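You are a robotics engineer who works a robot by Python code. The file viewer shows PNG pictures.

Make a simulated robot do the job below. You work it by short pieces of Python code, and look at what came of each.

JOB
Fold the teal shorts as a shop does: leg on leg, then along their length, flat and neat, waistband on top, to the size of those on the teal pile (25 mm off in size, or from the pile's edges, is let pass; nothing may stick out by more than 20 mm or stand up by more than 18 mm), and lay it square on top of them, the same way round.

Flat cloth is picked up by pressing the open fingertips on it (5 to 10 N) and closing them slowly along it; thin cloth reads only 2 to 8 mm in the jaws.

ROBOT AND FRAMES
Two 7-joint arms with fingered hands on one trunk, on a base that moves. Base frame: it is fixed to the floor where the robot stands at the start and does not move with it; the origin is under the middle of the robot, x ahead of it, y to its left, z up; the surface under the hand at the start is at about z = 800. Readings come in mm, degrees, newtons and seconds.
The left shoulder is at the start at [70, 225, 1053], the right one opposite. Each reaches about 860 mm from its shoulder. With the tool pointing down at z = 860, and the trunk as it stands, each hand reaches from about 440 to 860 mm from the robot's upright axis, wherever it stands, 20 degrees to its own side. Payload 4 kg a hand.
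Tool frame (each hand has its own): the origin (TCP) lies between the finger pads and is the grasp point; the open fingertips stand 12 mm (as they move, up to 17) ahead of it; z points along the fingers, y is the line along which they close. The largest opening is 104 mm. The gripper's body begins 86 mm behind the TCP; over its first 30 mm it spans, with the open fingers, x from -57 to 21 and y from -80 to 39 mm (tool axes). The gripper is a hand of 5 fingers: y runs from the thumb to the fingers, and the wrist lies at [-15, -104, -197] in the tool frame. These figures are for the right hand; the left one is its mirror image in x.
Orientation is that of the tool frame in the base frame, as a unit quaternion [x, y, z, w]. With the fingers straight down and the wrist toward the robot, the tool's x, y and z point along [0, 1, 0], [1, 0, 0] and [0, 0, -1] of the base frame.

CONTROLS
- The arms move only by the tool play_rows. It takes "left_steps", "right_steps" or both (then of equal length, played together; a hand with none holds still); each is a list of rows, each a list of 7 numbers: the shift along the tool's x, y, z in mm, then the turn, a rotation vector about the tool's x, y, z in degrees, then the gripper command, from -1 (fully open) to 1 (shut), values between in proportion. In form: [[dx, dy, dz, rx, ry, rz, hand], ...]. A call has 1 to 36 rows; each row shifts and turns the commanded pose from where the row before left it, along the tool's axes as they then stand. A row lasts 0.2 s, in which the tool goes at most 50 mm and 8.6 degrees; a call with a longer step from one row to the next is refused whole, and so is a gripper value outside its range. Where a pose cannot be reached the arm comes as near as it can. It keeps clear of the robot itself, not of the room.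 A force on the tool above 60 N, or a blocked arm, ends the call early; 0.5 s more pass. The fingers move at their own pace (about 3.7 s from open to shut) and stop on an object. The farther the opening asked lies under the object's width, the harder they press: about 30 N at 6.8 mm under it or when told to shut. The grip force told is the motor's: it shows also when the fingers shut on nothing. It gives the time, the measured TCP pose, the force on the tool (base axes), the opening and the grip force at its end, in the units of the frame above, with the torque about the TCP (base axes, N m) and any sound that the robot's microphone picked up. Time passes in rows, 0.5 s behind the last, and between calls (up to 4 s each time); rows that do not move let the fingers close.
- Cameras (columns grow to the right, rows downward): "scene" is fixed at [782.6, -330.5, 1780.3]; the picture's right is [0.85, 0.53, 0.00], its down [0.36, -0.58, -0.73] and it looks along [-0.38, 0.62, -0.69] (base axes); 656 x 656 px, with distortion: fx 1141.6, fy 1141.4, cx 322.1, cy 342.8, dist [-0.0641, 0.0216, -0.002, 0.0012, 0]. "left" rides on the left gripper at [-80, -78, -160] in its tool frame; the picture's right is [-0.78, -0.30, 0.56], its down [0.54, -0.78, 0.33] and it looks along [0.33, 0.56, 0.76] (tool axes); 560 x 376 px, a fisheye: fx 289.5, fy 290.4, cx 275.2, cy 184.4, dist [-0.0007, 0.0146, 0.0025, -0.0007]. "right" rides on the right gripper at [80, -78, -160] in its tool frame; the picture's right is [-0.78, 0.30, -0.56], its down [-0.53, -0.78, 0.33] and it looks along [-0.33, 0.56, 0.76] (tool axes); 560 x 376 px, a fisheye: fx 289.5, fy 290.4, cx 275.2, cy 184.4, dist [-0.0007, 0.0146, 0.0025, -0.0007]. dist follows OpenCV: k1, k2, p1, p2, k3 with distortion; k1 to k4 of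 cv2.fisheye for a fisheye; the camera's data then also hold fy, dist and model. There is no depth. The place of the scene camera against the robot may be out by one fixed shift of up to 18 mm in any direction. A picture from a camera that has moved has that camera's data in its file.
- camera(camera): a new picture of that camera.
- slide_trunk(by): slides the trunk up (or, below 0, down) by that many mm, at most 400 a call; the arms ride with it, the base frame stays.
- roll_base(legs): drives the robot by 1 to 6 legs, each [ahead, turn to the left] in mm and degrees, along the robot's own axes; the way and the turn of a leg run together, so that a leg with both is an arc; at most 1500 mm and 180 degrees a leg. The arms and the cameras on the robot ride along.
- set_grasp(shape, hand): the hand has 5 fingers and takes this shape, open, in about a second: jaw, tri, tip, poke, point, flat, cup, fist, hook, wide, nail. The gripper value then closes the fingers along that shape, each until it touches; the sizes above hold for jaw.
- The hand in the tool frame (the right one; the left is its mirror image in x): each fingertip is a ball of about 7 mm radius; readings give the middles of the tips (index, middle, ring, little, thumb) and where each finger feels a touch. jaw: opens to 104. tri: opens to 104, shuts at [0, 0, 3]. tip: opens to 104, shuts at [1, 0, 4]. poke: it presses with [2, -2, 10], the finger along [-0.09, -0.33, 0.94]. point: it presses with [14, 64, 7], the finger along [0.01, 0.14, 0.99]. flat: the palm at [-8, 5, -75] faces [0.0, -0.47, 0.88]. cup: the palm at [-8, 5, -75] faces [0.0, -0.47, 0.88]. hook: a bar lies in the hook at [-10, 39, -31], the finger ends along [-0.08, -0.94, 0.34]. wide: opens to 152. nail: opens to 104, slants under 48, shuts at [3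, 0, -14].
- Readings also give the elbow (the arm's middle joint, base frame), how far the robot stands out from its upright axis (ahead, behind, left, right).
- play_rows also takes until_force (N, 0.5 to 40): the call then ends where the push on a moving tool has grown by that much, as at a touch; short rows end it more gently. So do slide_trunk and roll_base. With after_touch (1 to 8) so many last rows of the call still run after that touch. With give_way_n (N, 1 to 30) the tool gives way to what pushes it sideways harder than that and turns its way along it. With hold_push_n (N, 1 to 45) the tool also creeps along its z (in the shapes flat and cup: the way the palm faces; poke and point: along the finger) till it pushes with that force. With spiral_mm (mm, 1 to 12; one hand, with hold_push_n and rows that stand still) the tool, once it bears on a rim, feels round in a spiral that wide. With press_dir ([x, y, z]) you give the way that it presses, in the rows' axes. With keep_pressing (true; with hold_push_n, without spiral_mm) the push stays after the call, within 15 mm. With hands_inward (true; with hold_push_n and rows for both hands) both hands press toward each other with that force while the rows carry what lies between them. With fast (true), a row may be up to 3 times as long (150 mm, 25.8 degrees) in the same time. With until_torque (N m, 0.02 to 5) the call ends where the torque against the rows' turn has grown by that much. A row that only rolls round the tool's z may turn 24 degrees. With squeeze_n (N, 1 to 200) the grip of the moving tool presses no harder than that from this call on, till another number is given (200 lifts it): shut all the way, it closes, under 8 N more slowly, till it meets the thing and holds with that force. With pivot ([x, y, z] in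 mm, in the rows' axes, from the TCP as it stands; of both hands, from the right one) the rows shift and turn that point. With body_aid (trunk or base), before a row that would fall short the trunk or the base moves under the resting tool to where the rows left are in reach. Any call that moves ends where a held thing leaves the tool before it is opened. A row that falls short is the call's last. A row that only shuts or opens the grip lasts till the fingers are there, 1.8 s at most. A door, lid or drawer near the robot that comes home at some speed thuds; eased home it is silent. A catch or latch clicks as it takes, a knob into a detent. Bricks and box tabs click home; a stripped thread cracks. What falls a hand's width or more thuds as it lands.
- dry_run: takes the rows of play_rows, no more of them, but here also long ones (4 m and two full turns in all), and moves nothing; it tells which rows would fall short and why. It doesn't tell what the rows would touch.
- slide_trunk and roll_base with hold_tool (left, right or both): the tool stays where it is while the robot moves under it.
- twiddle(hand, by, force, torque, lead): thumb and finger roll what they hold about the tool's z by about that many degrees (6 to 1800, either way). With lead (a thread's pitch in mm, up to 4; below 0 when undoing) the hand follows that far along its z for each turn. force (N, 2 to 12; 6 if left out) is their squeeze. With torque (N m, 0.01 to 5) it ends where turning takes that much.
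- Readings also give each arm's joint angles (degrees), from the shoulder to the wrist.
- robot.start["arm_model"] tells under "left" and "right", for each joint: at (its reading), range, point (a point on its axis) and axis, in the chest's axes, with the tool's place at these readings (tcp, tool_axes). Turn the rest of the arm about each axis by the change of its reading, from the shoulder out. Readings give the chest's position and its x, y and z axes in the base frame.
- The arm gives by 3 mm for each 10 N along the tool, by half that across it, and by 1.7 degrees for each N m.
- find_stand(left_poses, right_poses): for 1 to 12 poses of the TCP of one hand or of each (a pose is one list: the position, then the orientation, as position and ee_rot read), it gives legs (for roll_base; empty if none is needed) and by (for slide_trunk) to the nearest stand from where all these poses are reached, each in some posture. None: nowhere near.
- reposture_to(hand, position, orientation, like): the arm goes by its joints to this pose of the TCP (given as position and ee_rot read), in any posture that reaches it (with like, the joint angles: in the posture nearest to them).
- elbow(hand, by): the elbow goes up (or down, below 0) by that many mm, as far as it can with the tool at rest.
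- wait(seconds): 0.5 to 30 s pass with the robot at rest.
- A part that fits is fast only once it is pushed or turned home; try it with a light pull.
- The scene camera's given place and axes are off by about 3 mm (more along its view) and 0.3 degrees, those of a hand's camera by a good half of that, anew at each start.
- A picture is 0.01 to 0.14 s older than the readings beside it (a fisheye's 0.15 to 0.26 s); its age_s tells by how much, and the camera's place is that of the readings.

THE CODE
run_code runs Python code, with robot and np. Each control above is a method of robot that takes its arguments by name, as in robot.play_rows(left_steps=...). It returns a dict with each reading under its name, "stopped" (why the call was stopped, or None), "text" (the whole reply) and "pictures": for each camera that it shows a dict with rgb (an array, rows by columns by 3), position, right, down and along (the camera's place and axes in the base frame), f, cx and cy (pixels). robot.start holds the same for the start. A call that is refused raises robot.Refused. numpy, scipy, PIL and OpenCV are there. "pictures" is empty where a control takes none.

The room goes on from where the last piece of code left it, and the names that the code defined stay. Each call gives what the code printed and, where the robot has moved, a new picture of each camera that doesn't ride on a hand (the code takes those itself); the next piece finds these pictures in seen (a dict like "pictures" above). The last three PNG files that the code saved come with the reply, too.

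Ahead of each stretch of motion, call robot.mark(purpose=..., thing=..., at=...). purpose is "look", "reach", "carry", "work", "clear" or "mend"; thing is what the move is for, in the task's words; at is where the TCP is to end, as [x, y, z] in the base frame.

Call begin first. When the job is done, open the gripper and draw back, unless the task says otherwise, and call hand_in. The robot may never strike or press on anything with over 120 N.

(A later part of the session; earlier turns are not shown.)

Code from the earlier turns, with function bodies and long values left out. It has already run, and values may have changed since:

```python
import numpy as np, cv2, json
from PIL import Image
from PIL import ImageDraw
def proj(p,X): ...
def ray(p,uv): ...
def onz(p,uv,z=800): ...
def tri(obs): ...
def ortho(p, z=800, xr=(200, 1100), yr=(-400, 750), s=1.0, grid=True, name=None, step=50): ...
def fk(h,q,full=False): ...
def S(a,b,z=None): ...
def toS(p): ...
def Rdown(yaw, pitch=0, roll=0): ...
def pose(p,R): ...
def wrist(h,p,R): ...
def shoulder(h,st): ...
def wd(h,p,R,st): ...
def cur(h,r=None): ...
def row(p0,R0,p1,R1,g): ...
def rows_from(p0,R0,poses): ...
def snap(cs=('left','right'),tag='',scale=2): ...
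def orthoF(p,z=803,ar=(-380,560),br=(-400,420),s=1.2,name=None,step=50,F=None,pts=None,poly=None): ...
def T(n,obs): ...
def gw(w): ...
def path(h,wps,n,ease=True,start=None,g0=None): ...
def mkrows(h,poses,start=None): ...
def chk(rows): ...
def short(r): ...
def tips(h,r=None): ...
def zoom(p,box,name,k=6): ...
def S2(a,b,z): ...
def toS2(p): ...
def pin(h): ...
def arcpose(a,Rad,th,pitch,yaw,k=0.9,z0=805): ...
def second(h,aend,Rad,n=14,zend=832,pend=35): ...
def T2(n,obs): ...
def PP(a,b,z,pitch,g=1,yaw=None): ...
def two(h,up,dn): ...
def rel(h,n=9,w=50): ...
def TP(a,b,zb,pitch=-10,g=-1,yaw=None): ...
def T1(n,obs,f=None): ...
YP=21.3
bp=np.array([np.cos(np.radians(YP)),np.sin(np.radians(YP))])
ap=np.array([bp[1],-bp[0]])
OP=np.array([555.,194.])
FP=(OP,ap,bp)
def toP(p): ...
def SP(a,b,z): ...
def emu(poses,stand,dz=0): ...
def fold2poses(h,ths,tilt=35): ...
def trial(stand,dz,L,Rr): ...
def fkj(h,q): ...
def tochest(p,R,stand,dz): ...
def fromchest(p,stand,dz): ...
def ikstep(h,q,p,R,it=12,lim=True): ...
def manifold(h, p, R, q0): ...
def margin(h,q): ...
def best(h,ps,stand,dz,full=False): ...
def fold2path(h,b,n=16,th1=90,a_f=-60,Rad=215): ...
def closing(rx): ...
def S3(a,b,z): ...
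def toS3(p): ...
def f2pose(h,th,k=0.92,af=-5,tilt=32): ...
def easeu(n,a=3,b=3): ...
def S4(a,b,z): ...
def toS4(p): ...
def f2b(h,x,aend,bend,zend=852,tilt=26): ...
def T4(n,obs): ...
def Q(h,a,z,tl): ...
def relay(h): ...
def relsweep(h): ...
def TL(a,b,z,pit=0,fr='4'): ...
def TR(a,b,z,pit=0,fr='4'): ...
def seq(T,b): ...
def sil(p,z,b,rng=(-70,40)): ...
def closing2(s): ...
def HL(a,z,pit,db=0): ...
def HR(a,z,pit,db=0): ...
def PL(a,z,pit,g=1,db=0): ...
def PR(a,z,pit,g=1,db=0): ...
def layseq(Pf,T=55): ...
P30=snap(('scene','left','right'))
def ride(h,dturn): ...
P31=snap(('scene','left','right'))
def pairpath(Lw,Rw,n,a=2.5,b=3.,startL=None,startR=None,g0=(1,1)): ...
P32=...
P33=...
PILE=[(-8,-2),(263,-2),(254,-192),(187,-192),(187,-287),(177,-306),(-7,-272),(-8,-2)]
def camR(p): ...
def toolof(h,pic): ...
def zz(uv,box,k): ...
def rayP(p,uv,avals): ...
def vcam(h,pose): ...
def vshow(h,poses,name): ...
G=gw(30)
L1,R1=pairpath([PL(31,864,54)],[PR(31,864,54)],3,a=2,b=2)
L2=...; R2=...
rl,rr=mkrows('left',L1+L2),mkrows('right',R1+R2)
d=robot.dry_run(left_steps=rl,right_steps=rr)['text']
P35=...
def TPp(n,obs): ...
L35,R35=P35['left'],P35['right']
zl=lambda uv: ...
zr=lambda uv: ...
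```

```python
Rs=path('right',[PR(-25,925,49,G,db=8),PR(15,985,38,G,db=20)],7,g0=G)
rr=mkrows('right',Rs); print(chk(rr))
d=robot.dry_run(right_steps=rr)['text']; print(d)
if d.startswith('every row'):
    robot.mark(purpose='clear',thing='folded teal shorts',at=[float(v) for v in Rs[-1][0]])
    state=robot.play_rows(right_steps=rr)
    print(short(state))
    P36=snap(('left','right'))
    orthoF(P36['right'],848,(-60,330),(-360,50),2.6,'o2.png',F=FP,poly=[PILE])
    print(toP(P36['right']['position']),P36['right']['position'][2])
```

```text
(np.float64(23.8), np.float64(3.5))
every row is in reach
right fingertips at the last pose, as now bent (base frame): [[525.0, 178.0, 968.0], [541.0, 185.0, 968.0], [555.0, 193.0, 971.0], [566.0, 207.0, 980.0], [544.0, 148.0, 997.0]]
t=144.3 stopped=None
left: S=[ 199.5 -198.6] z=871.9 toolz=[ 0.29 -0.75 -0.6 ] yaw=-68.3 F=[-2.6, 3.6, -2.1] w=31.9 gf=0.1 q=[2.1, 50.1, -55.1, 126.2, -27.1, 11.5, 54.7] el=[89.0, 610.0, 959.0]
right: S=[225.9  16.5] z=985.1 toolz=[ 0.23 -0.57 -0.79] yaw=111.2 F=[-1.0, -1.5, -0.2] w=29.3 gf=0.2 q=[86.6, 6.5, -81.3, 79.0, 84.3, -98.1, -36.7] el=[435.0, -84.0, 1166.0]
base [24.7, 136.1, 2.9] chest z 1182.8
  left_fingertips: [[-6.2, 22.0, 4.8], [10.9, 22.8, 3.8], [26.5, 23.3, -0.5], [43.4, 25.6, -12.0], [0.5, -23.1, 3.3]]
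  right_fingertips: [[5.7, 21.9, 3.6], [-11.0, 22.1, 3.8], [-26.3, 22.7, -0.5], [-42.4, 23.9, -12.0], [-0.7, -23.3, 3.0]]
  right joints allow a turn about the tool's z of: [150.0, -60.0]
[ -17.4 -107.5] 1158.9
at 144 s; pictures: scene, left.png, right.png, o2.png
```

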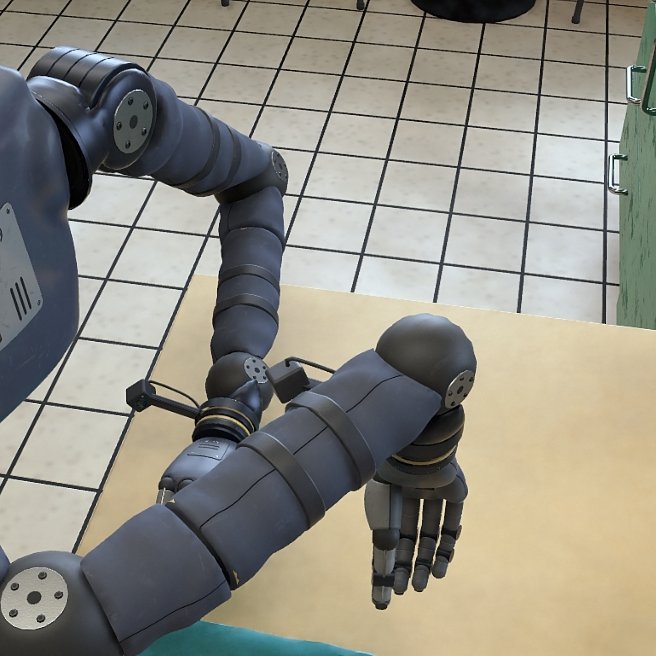

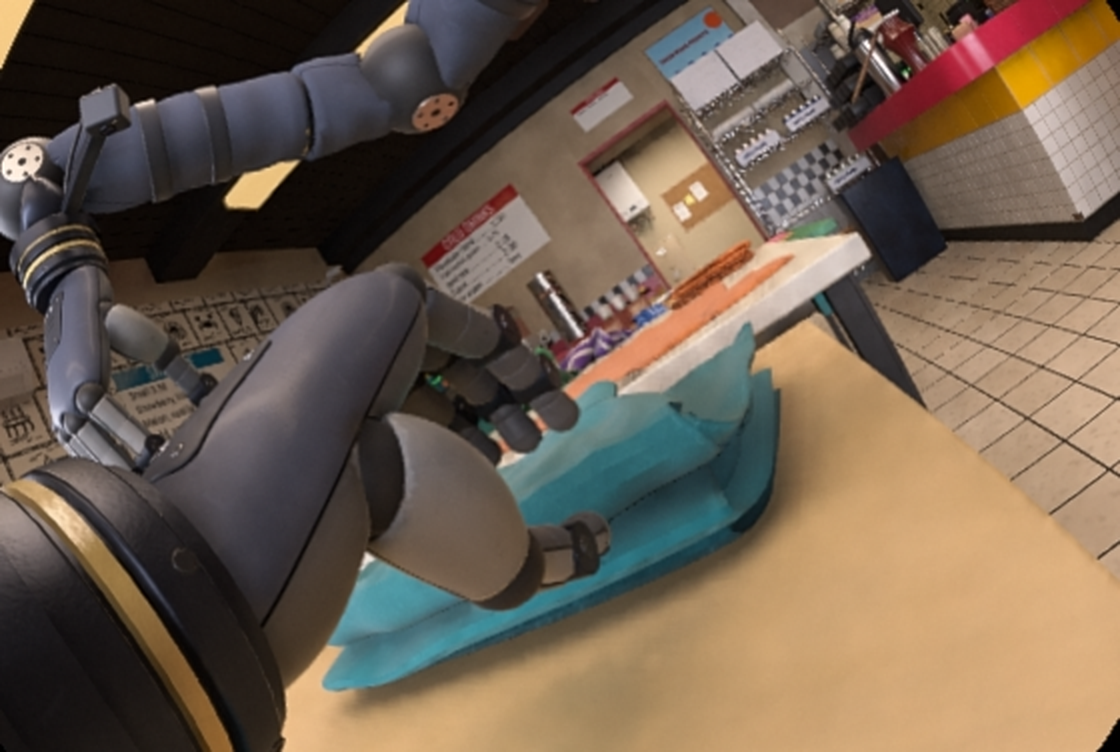

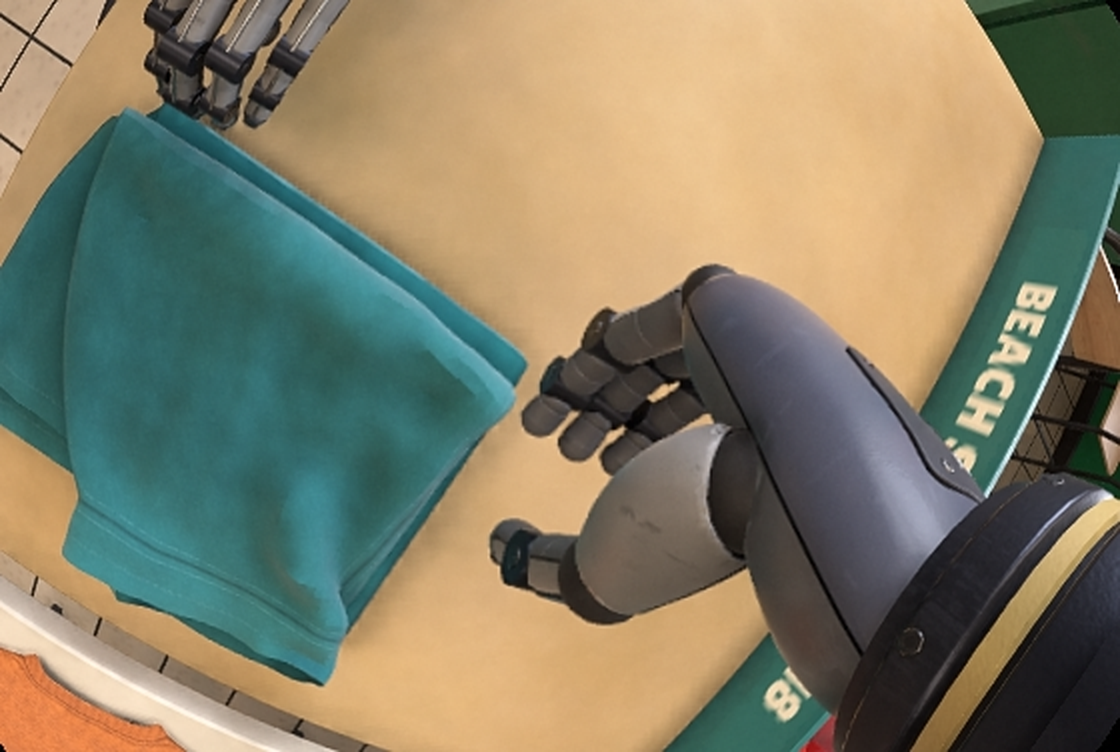

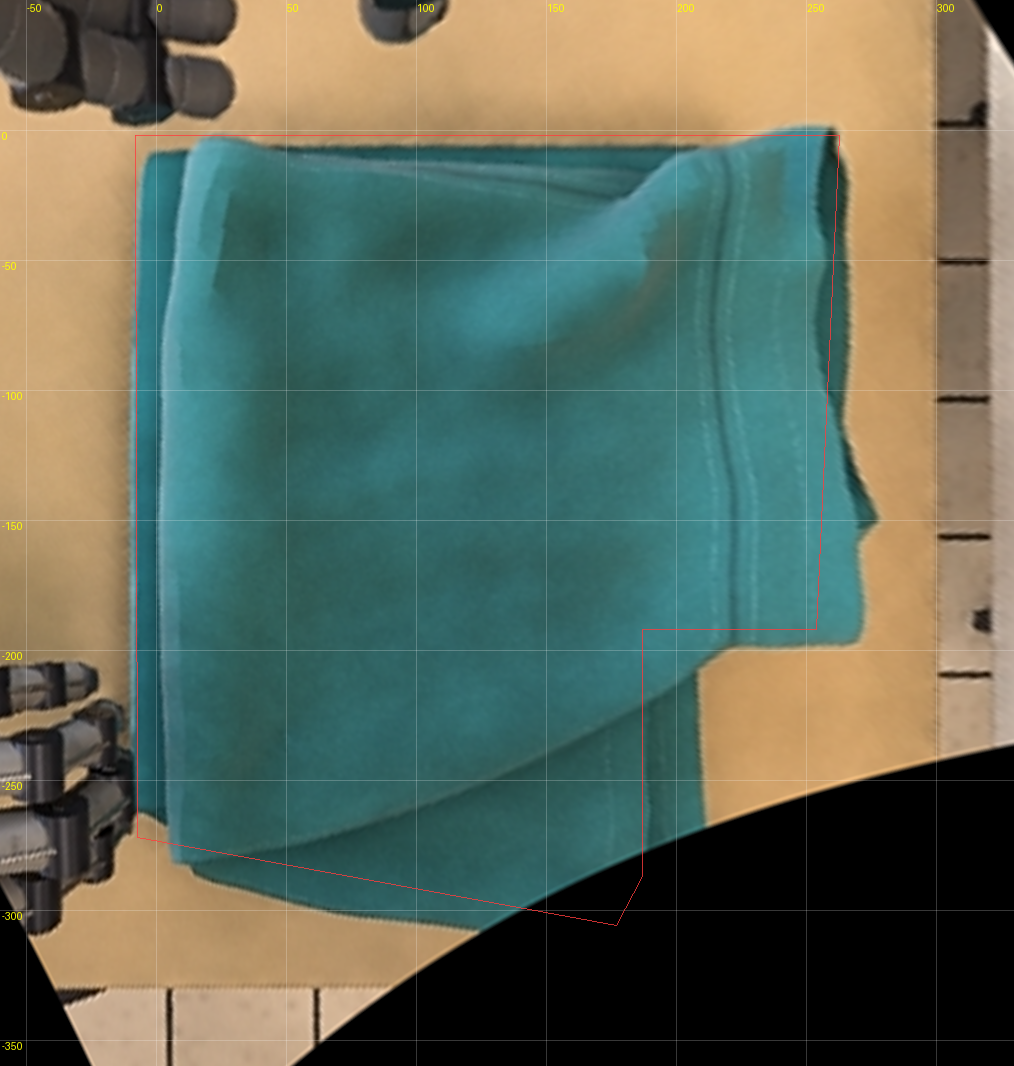

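```python
def PP(a,b,z,yawP,pit,g=1,roll=0): return (SP(a,b,z),Rdown(YP+yawP,pit,roll),g)   # yawP 0: tool y along +b ; 90: along -a
def vshow(h,poses,name,bg=None):
    ims=[]
    for ps in poses:
        c=vcam(h,ps); im=Image.fromarray((bg or P36)[h]['rgb']).copy(); d=ImageDraw.Draw(im)
        pts=[]
        for (a0,b0),(a1,b1) in zip(PILE[:-1],PILE[1:]):
            for t in np.linspace(0,1,8): pts.append(SP(a0+(a1-a0)*t,b0+(b1-b0)*t,845))
        uv=proj(c,np.array(pts)); d.line([tuple(x) for x in uv],fill=(255,0,0),width=2)
        u=proj(c,np.array([SP(254,-192,850)]))[0]; d.ellipse([u[0]-4,u[1]-4,u[0]+4,u[1]+4],outline=(255,255,0))
        d.text((5,360),f"{toP(c['position'])} {c['position'][2]:.0f}",fill=(255,255,0)); ims.append(im)
    W=Image.new('RGB',(560*2,376*((len(ims)+1)//2)))
    for i,im in enumerate(ims): W.paste(im,(560*(i%2),376*(i//2)))
    W.save(name)
cands=[PP(150,-40,1000,90,-12),PP(260,-70,940,90,15),PP(270,-110,910,80,30),PP(250,-120,900,60,35),PP(260,-150,900,45,40),PP(280,-110,900,90,42)]
vshow('right',cands,'z1.png')
st=state['robot x, y, heading']
for c in cands: print(best('right',c,st,130,True))
# height of the white table
print(zoom)
for n,o in [('white corner',[(P33['left'],np.array((884,192))/2),(P35['left'],np.array((857,234))/2),(P32['left'],np.array((935,283))/2)])]: TPp(n,o)
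```

```text
(40, array([ 101.,   34., -101.,   82.,  122.,  -75.,  -65.]), 1232)
(27, array([ 78.,  46., -82.,  63., 135., -88., -95.]), 1133)
(27, array([ 52.,  52., -54.,  67., 135., -88., -94.]), 1060)
(42, array([ 20.,  49., -16.,  87., 120., -73., -78.]), 981)
(50, array([ -1.,  43.,   6., 100., 114., -65., -72.]), 942)
(9, array([  65.,   42.,  -79.,   41.,  155., -106., -113.]), 1076)
<function zoom at 0x7f6a27277420>
white corner [ 356.  -448.6] 839.4 [1.3, 1.3, 0.4]
at 144 s; pictures: z1.png
```

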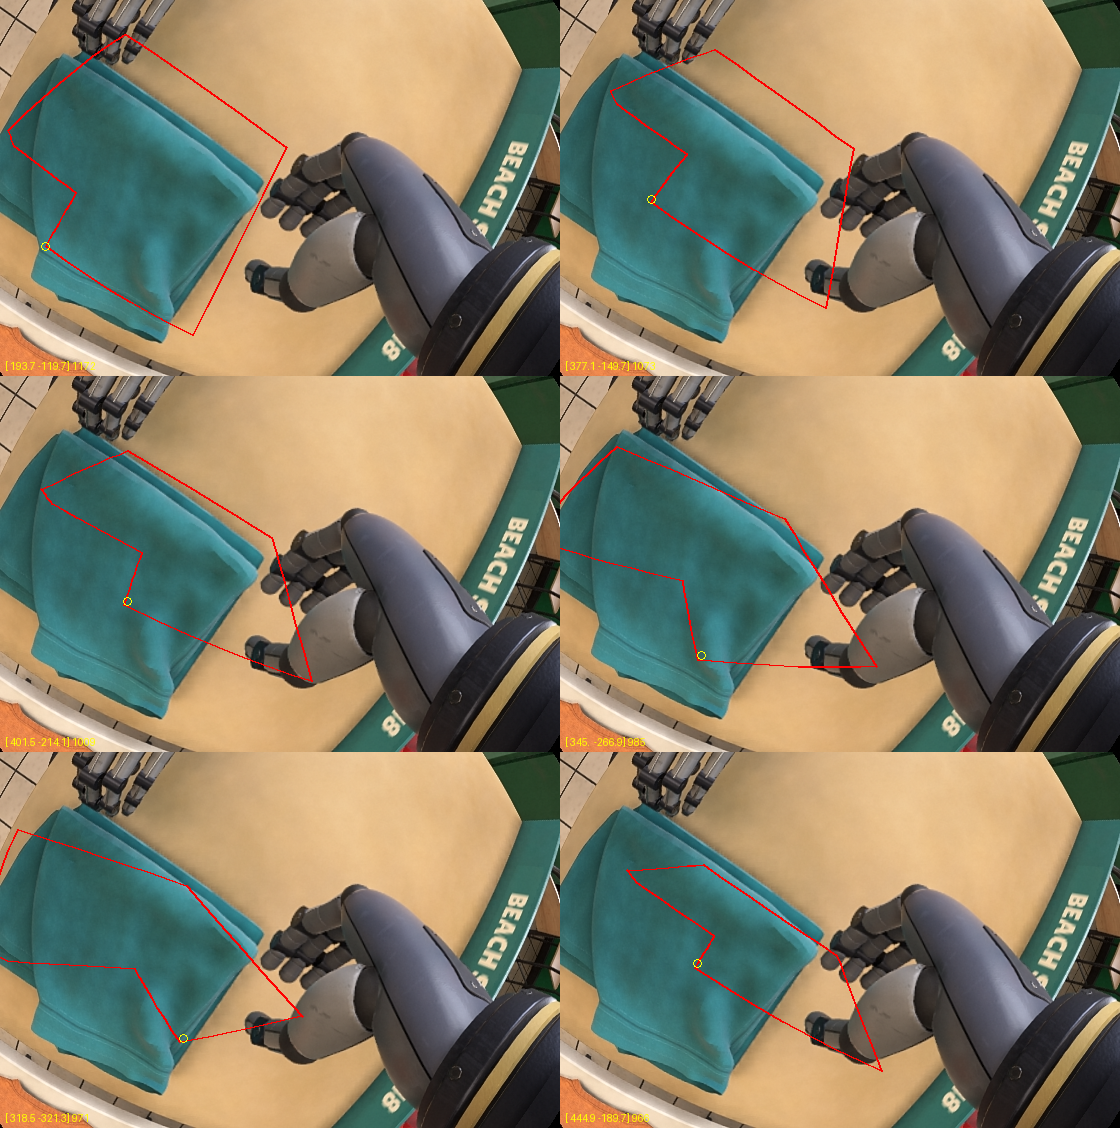

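```python
Rs=path('right',[PP(150,-45,990,88,-8,G),PP(235,-90,945,80,18,G),PP(262,-115,912,74,31,G)],18,g0=G)
rr=mkrows('right',Rs); print(chk(rr))
d=robot.dry_run(right_steps=rr)['text']; print(d)
k=int(np.argmin([abs(toP(p[0])[0]-150) for p in Rs]))+1; print(k)
if d.startswith('every row'):
    robot.mark(purpose='look',thing='waistband of the teal shorts on the pile',at=[float(v) for v in Rs[-1][0]])
    state=robot.play_rows(right_steps=rr[:k]); P37=snap(('right',),tag='a')
    state=robot.play_rows(right_steps=rr[k:])
    print(short(state))
    P38=snap(('right',))
    orthoF(P37['right'],848,(-60,330),(-360,50),2.6,'o2.png',F=FP,poly=[PILE])
    for P in (P37,P38): print(toP(P['right']['position']),P['right']['position'][2])
```

```text
(np.float64(21.0), np.float64(4.4))
every row is in reach
right fingertips at the last pose, as now bent (base frame): [[535.0, -71.0, 920.0], [552.0, -70.0, 920.0], [568.0, -70.0, 924.0], [583.0, -74.0, 935.0], [545.0, -110.0, 898.0]]
8
t=148.9 stopped=None
left: S=[ 199.5 -198.6] z=872.0 toolz=[ 0.29 -0.75 -0.6 ] yaw=-68.3 F=[-3.1, 4.0, -2.1] w=31.9 gf=0.0 q=[2.0, 50.0, -55.1, 126.0, -27.1, 11.6, 54.6] el=[89.0, 609.0, 960.0]
right: S=[478.6 -38.2] z=912.1 toolz=[-0.05  0.51 -0.86] yaw=95.5 F=[-0.1, 0.6, 2.3] w=29.3 gf=0.1 q=[45.0, 54.8, -46.7, 74.6, 133.8, -81.2, -89.5] el=[271.0, -336.0, 1051.0]
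base [24.7, 136.1, 2.9] chest z 1183.7
  left_fingertips: [[-6.2, 22.0, 4.8], [10.9, 22.8, 3.8], [26.5, 23.3, -0.5], [43.4, 25.6, -12.0], [0.5, -23.1, 3.3]]
  right_fingertips: [[5.7, 21.9, 3.6], [-11.0, 22.1, 3.8], [-26.3, 22.7, -0.5], [-42.4, 23.9, -12.0], [-0.7, -23.3, 3.0]]
  right joints allow a turn about the tool's z of: [70.0, -100.0]
[ 214.1 -130. ] 1156.8
[ 384.  -232.4] 1009.6
at 149 s; pictures: scene, righta.png, right.png, o2.png
```

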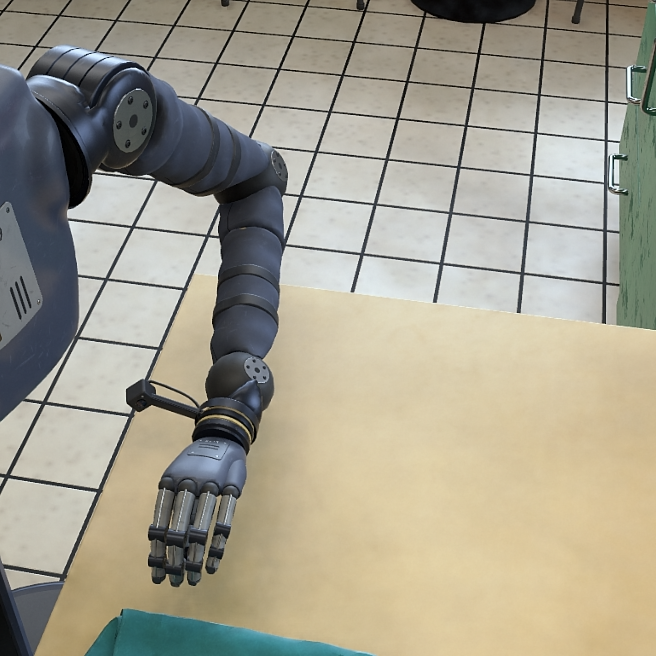

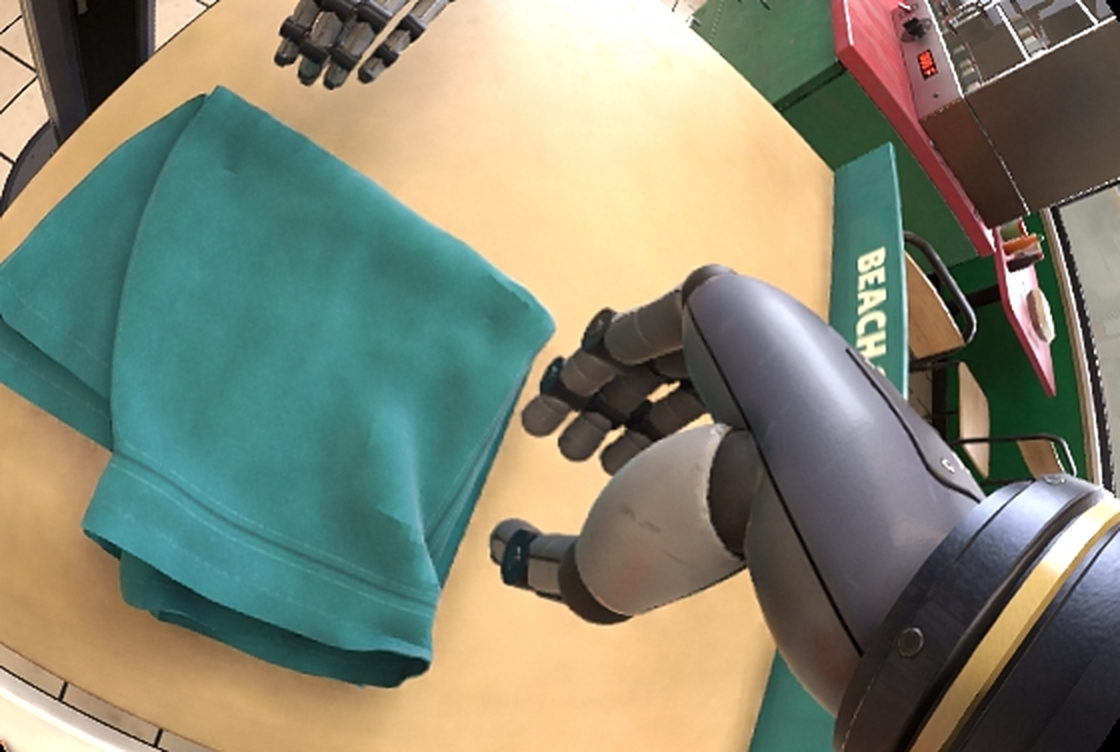

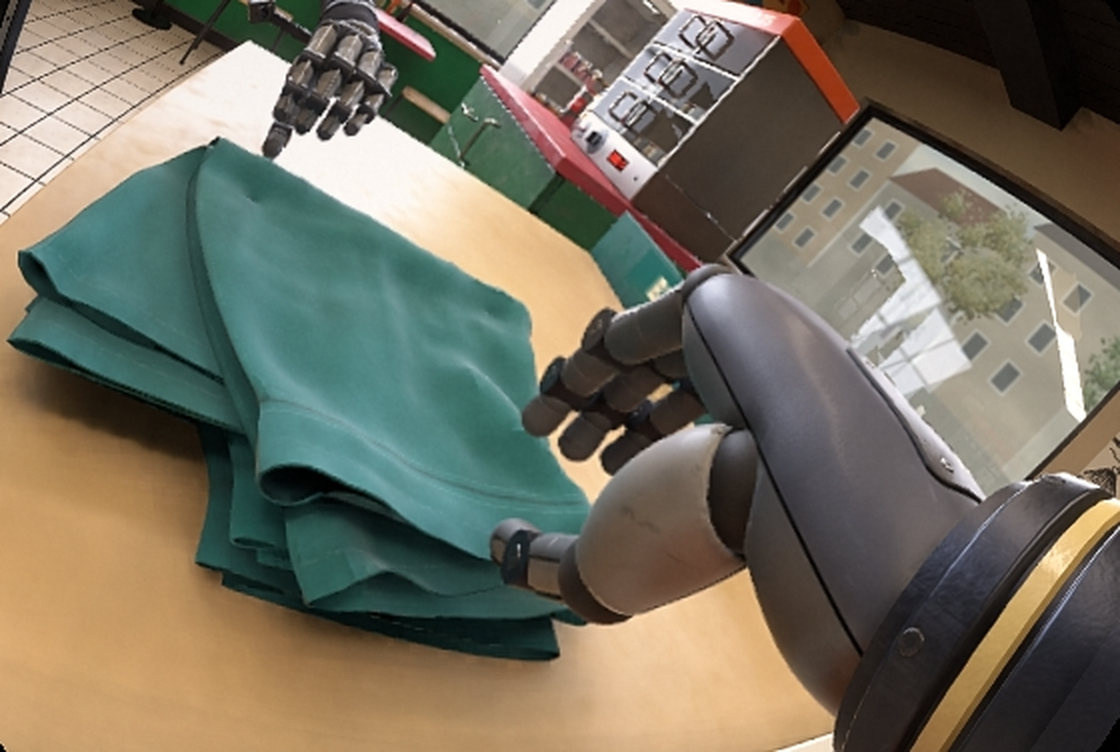

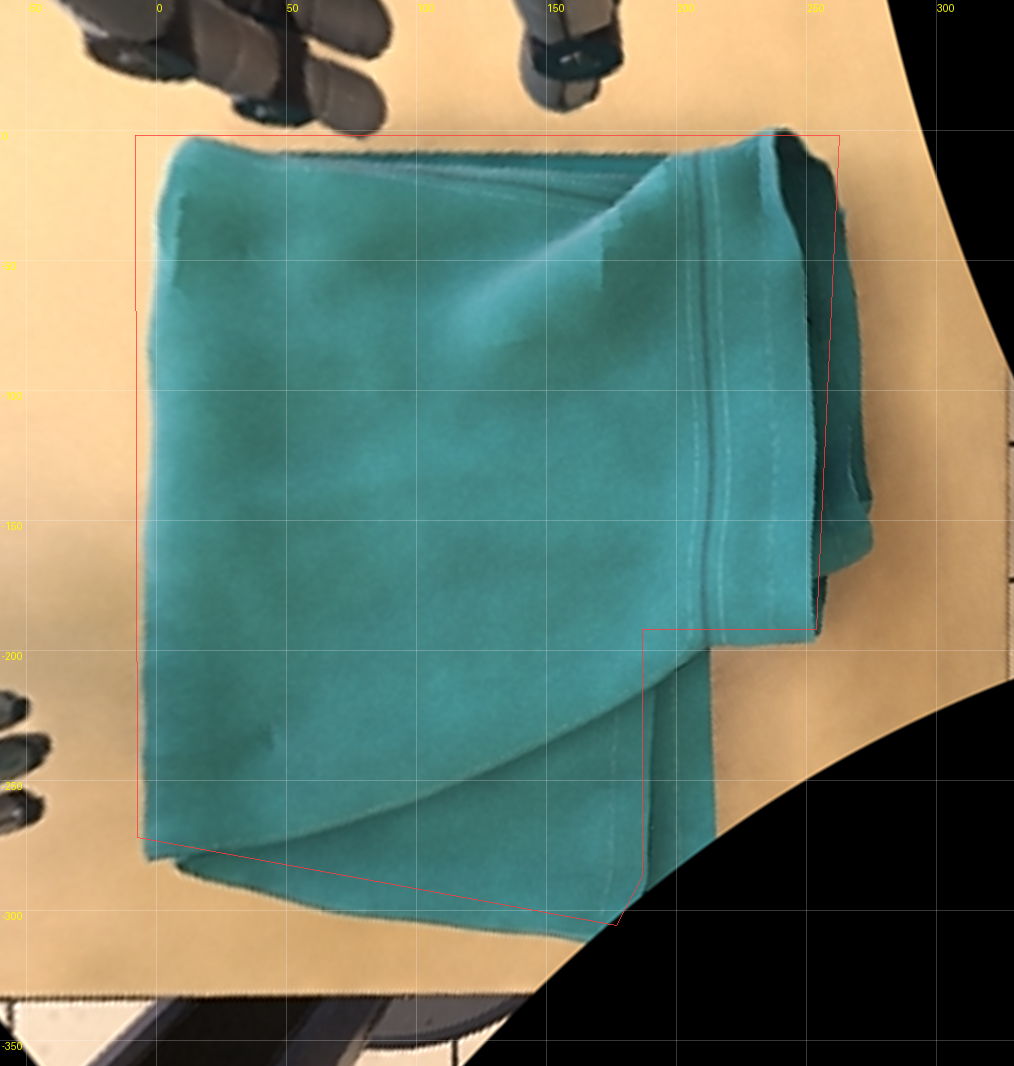

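```python
def gam(im,g=0.65):
    a=np.asarray(im).astype(float)/255; return Image.fromarray((np.clip(a**g*1.05,0,1)*255).astype(np.uint8))
gam(zoom(P38['right'],(80,185,310,340),None,6)).save('z1.png')
gam(zoom(P38['right'],(0,55,160,240),None,6)).save('z2.png')
gam(zoom(P37['right'],(25,205,240,355),None,6)).save('z3.png')
```

```text
at 149 s; pictures: z1.png, z2.png, z3.png
```

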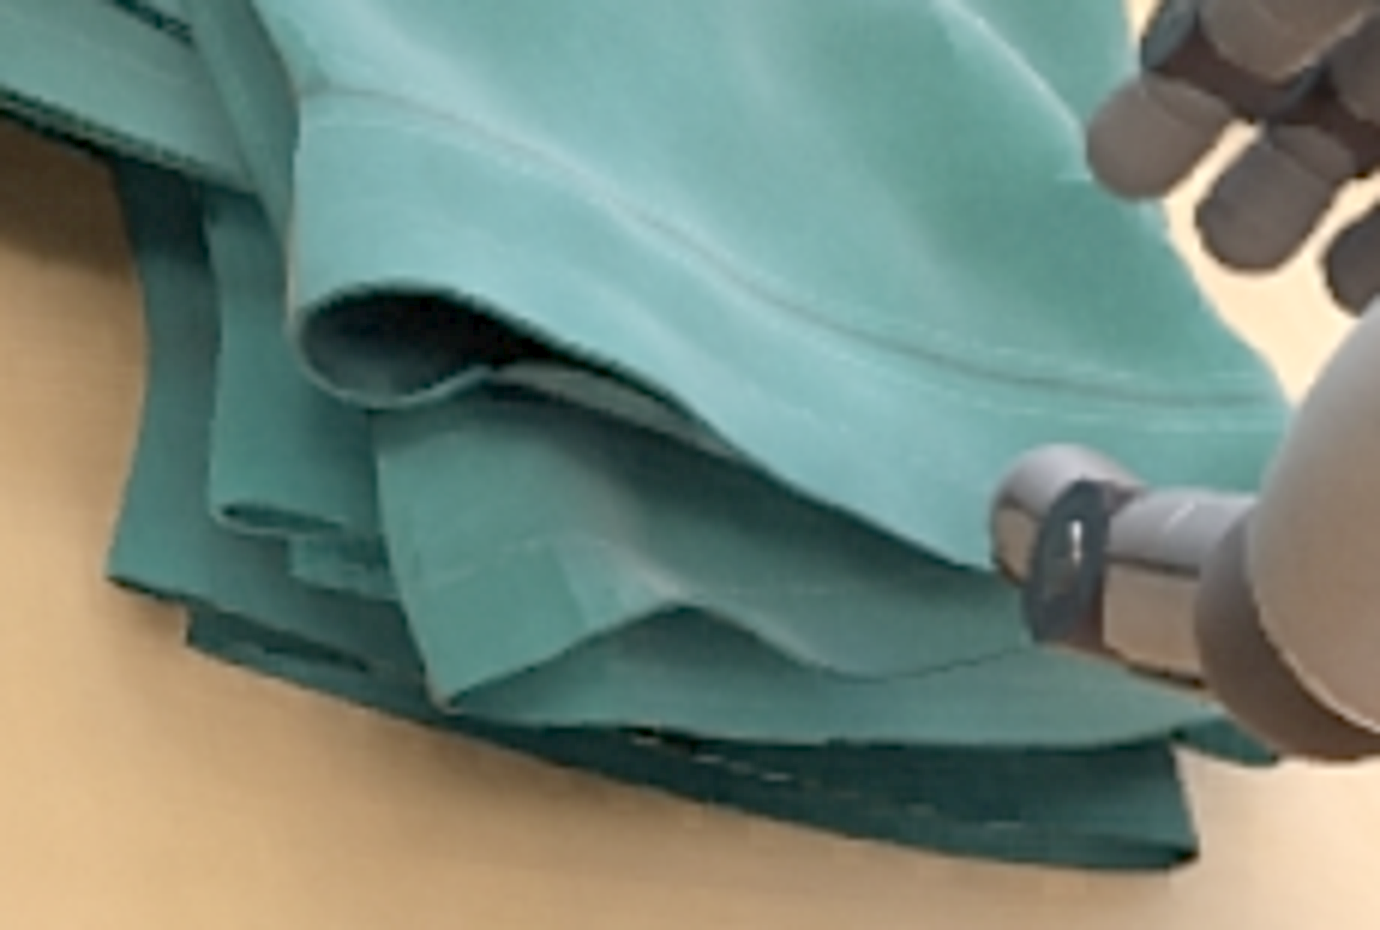

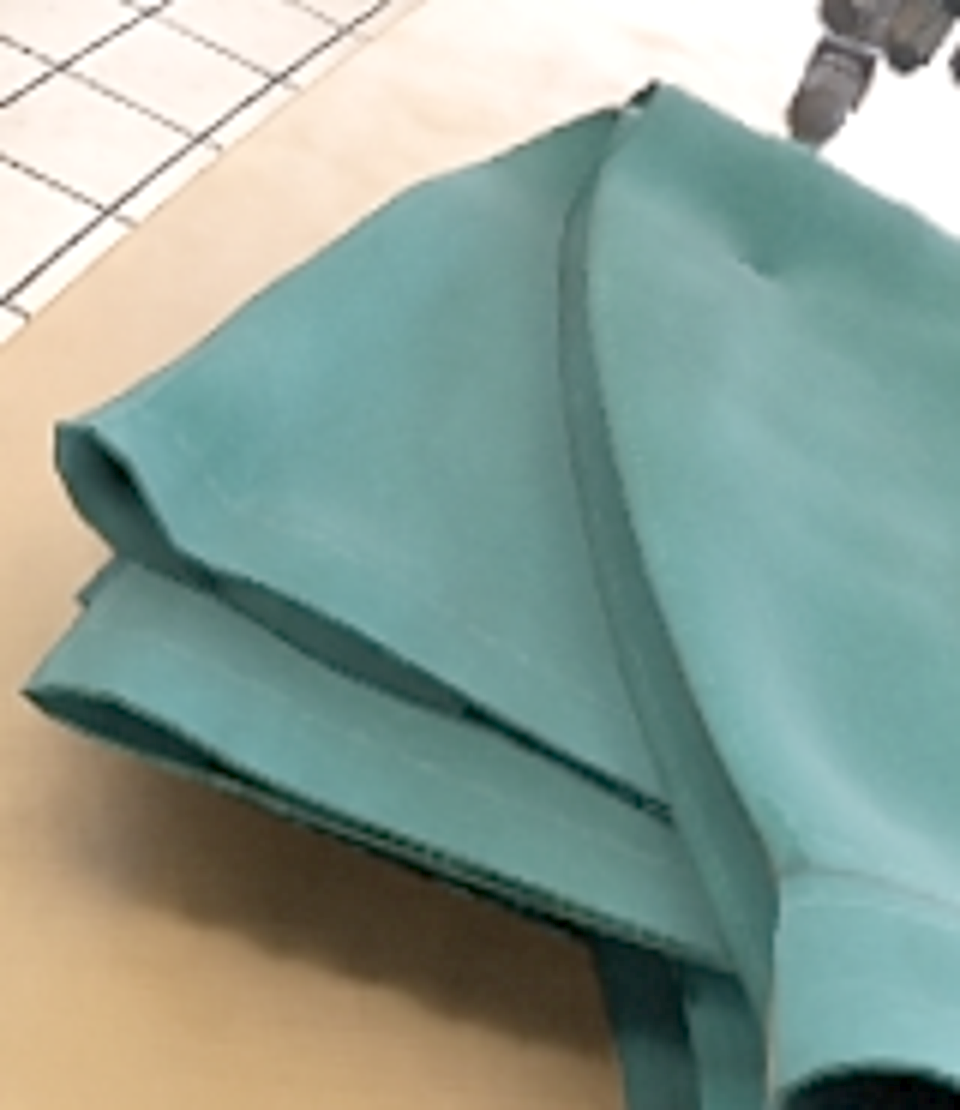

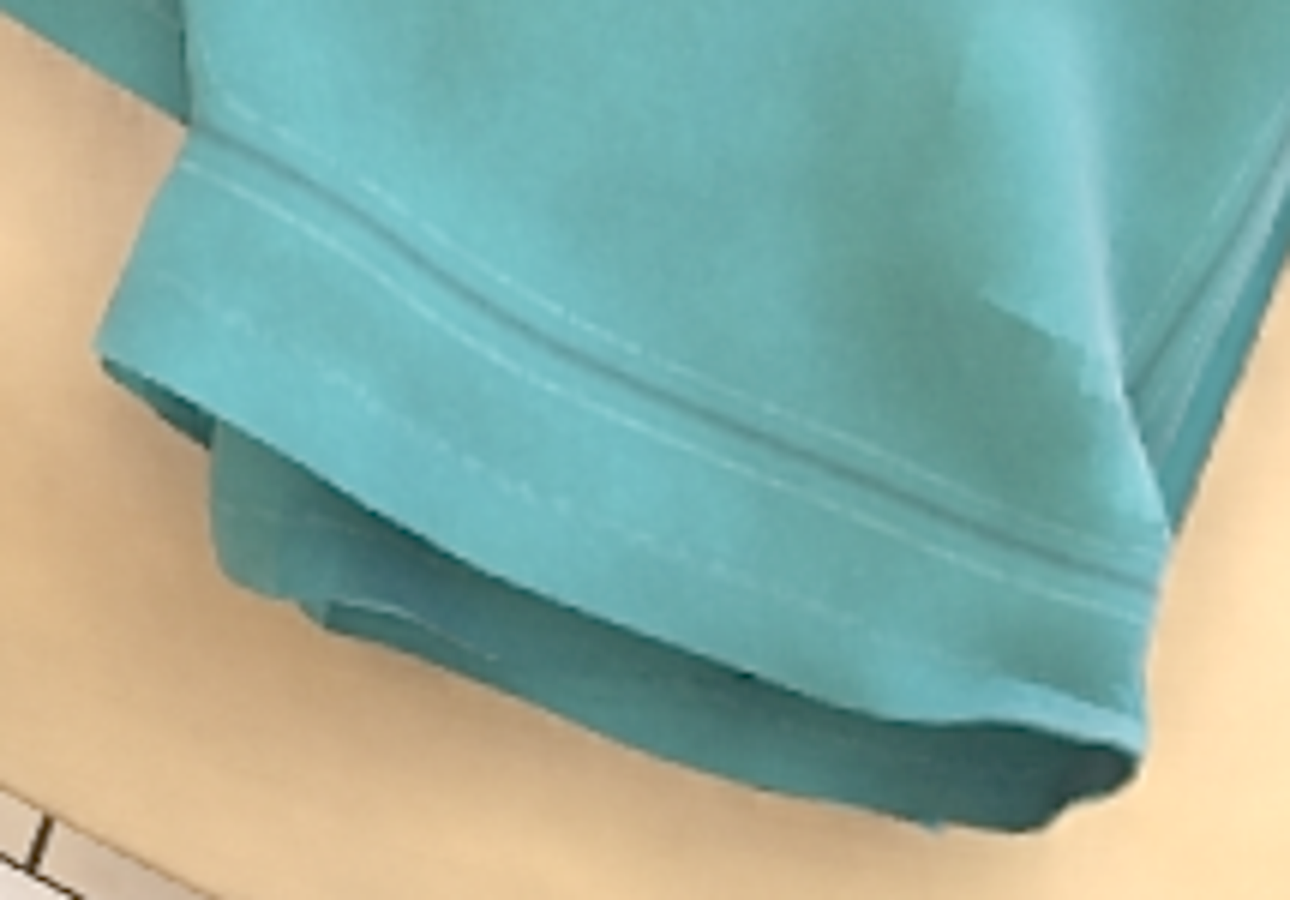

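```python
from scipy.ndimage import gaussian_filter, median_filter
def orthoA(p,Z,as_,bs):
    XY=OP+as_[None,:,None]*ap+bs[:,None,None]*bp
    X=np.concatenate([XY,np.broadcast_to(Z,XY.shape[:2])[...,None]],-1)
    uv=proj(p,X).astype(np.float32); g=p['rgb'].astype(np.float32)
    img=cv2.remap(g,uv[...,0],uv[...,1],cv2.INTER_CUBIC)
    teal=((img[...,1]-img[...,0])>12)&(uv[...,0]>1)&(uv[...,0]<558)&(uv[...,1]>1)&(uv[...,1]<374)
    return np.log(img[...,1:].mean(-1)+5),teal
def sweep(pics,zs=np.arange(828,885,1.5),win=11,hp=(1.0,6)):
    as_=np.arange(-20,290,1.); bs=np.arange(10,-330,-1.); vol=[]
    for z in zs:
        F=[]
        for p in pics:
            g,m=orthoA(p,float(z),as_,bs); m=m.astype(np.float32)
            f=gaussian_filter(g*m,hp[0])/(gaussian_filter(m,hp[0])+1e-3)-gaussian_filter(g*m,hp[1])/(gaussian_filter(m,hp[1])+1e-3)
            f=np.tanh(f/0.02)*m; F.append(f)
        s=0;n=0
        for i in range(len(F)):
            for j in range(i):
                s=s+gaussian_filter(F[i]*F[j],win)/np.sqrt(gaussian_filter(F[i]**2,win)*gaussian_filter(F[j]**2,win)+1e-4); n+=1
        vol.append(s/n)
    vol=np.array(vol); return as_,bs,zs[vol.argmax(0)],vol.max(0)
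def showH(as_,bs,H,Q,name,lo=835,hi=875,k=3):
    c=cv2.applyColorMap((np.clip((H-lo)/(hi-lo),0,1)*255).astype(np.uint8),cv2.COLORMAP_TURBO)[...,::-1].copy(); c[Q<0.15]=60
    im=Image.fromarray(c).resize((c.shape[1]*k,c.shape[0]*k),Image.NEAREST); d=ImageDraw.Draw(im)
    for j in range(10,len(bs),20):
        for i in range(10,len(as_),20):
            if Q[j,i]>=0.15: d.text((i*k-8,j*k-5),f'{H[j,i]-800:.0f}',fill=(0,0,0))
        d.text((0,j*k-5),f'{bs[j]:.0f}',fill=(255,255,255))
    for i in range(10,len(as_),20): d.text((i*k-8,0),f'{as_[i]:.0f}',fill=(255,255,255))
    im.save(name)
as_,bs,H1,Q1=sweep([P36['right'],P37['right'],P38['right']]); showH(as_,bs,H1,Q1,'z1.png')
as_,bs,H2,Q2=sweep([P35['right'],P36['right'],P37['right']]); showH(as_,bs,H2,Q2,'z2.png')
z38=lambda uv: zz(uv,(80,185),6); z37=lambda uv: zz(uv,(25,205),6)
TPp('outer near loop',[(P38['right'],z38((300,345))),(P37['right'],z37((100,355)))])
TPp('inner corner',[(P38['right'],z38((445,705))),(P37['right'],z37((328,625)))])
TPp('seam near',[(P38['right'],z38((303,92))),(P37['right'],z37((190,128)))])
TPp('seam far',[(P38['right'],z38((1275,400))),(P37['right'],z37((1160,585)))])
TPp('far top corner',[(P36['right'],np.array((329,676))/2-.25),(P37['right'],z37((1140,752)))])
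TPp('fold near corner',[(P38['right'],zz((657,82),(0,55),6)),(P37['right'],np.array((219,87))/2-.25),(P36['right'],np.array((127,109))/2-.25)])
TPp('inner hem tip',[(P38['right'],zz((57,425),(0,55),6)),(P35['left'],zl((1120,108)))])
print(rayP(P38['right'],zz((25,692),(0,55),6),(200,210,215,220,230)))
```

```text
code85:9: RuntimeWarning: invalid value encountered in log
  return np.log(img[...,1:].mean(-1)+5),teal
outer near loop [ 253.1 -192.4] 856.2 [1.2, 1.2]
inner corner [ 276.4 -150. ] 818.5 [8.1, 8.1]
seam near [ 213.2 -196.4] 856.1 [0.5, 0.5]
seam far [205.  -14.8] 857.6 [2.6, 2.6]
far top corner [236.6  -5.5] 862.2 [1.0, 1.0]
fold near corner [   6.4 -272.6] 860.9 [0.6, 0.4, 0.5]
inner hem tip [ 189.3 -311.8] 852.4 [1.4, 1.4]
[(200, -307, 817), (210, -303, 827), (215, -301, 833), (220, -299, 838), (230, -295, 848)]
at 149 s; pictures: z1.png, z2.png
```

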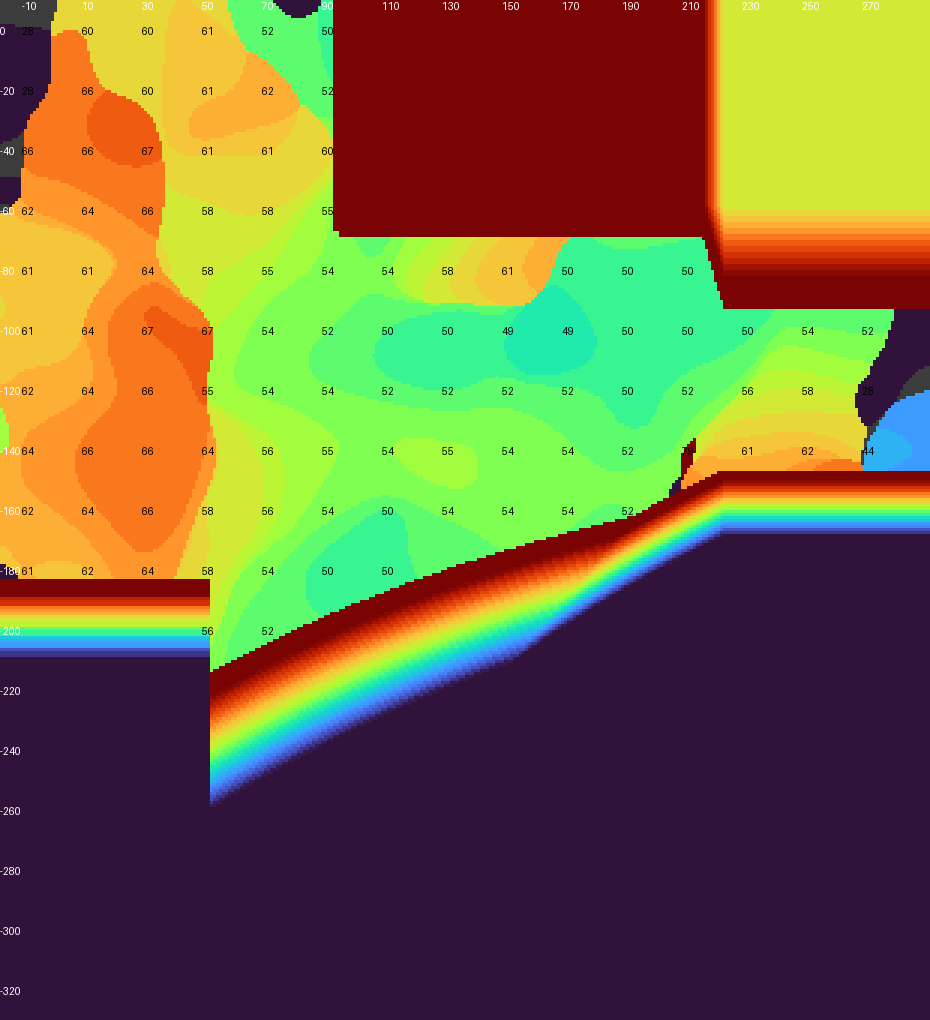

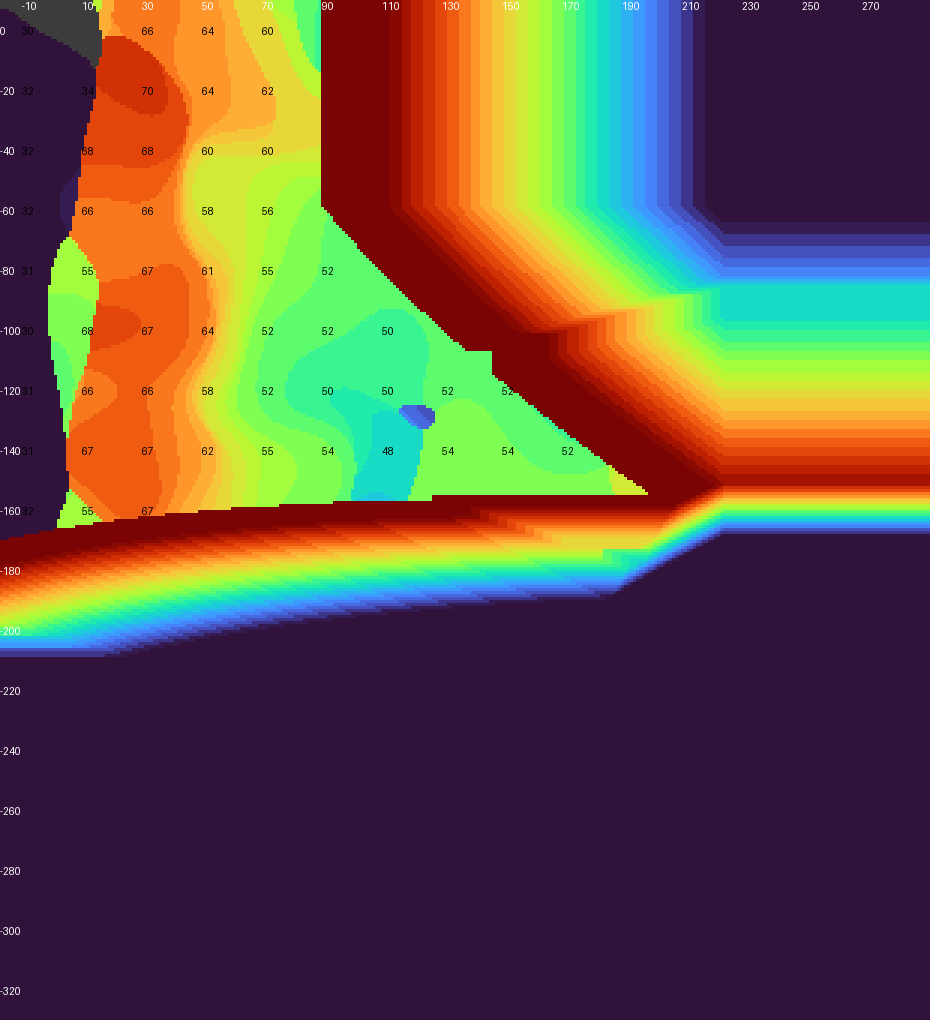

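```python
def orthoA(p,Z,as_,bs):
    XY=OP+as_[None,:,None]*ap+bs[:,None,None]*bp
    X=np.concatenate([XY,np.broadcast_to(Z,XY.shape[:2])[...,None]],-1)
    uv=proj(p,X).astype(np.float32); g=p['rgb'].astype(np.float32); hh,ww=g.shape[:2]
    img=np.clip(cv2.remap(g,uv[...,0],uv[...,1],cv2.INTER_CUBIC),0,255)
    teal=((img[...,1]-img[...,0])>12)&(uv[...,0]>2)&(uv[...,0]<ww-3)&(uv[...,1]>2)&(uv[...,1]<hh-3)
    return np.log(img[...,1:].mean(-1)+5),teal
as_,bs,H1,Q1=sweep([P36['right'],P37['right'],P38['right']],win=8); showH(as_,bs,H1,Q1,'z1.png')
as_,bs,H2,Q2=sweep([P35['right'],P36['right'],P37['right']],win=8); showH(as_,bs,H2,Q2,'z2.png')
as_,bs,H0,Q0=sweep([P31['right'],P30['right'],P33['right']],zs=np.arange(805,850,1.5),win=10); showH(as_,bs,H0,Q0,'z3.png',lo=810,hi=850)
```

```text
at 149 s; pictures: z1.png, z2.png, z3.png
```

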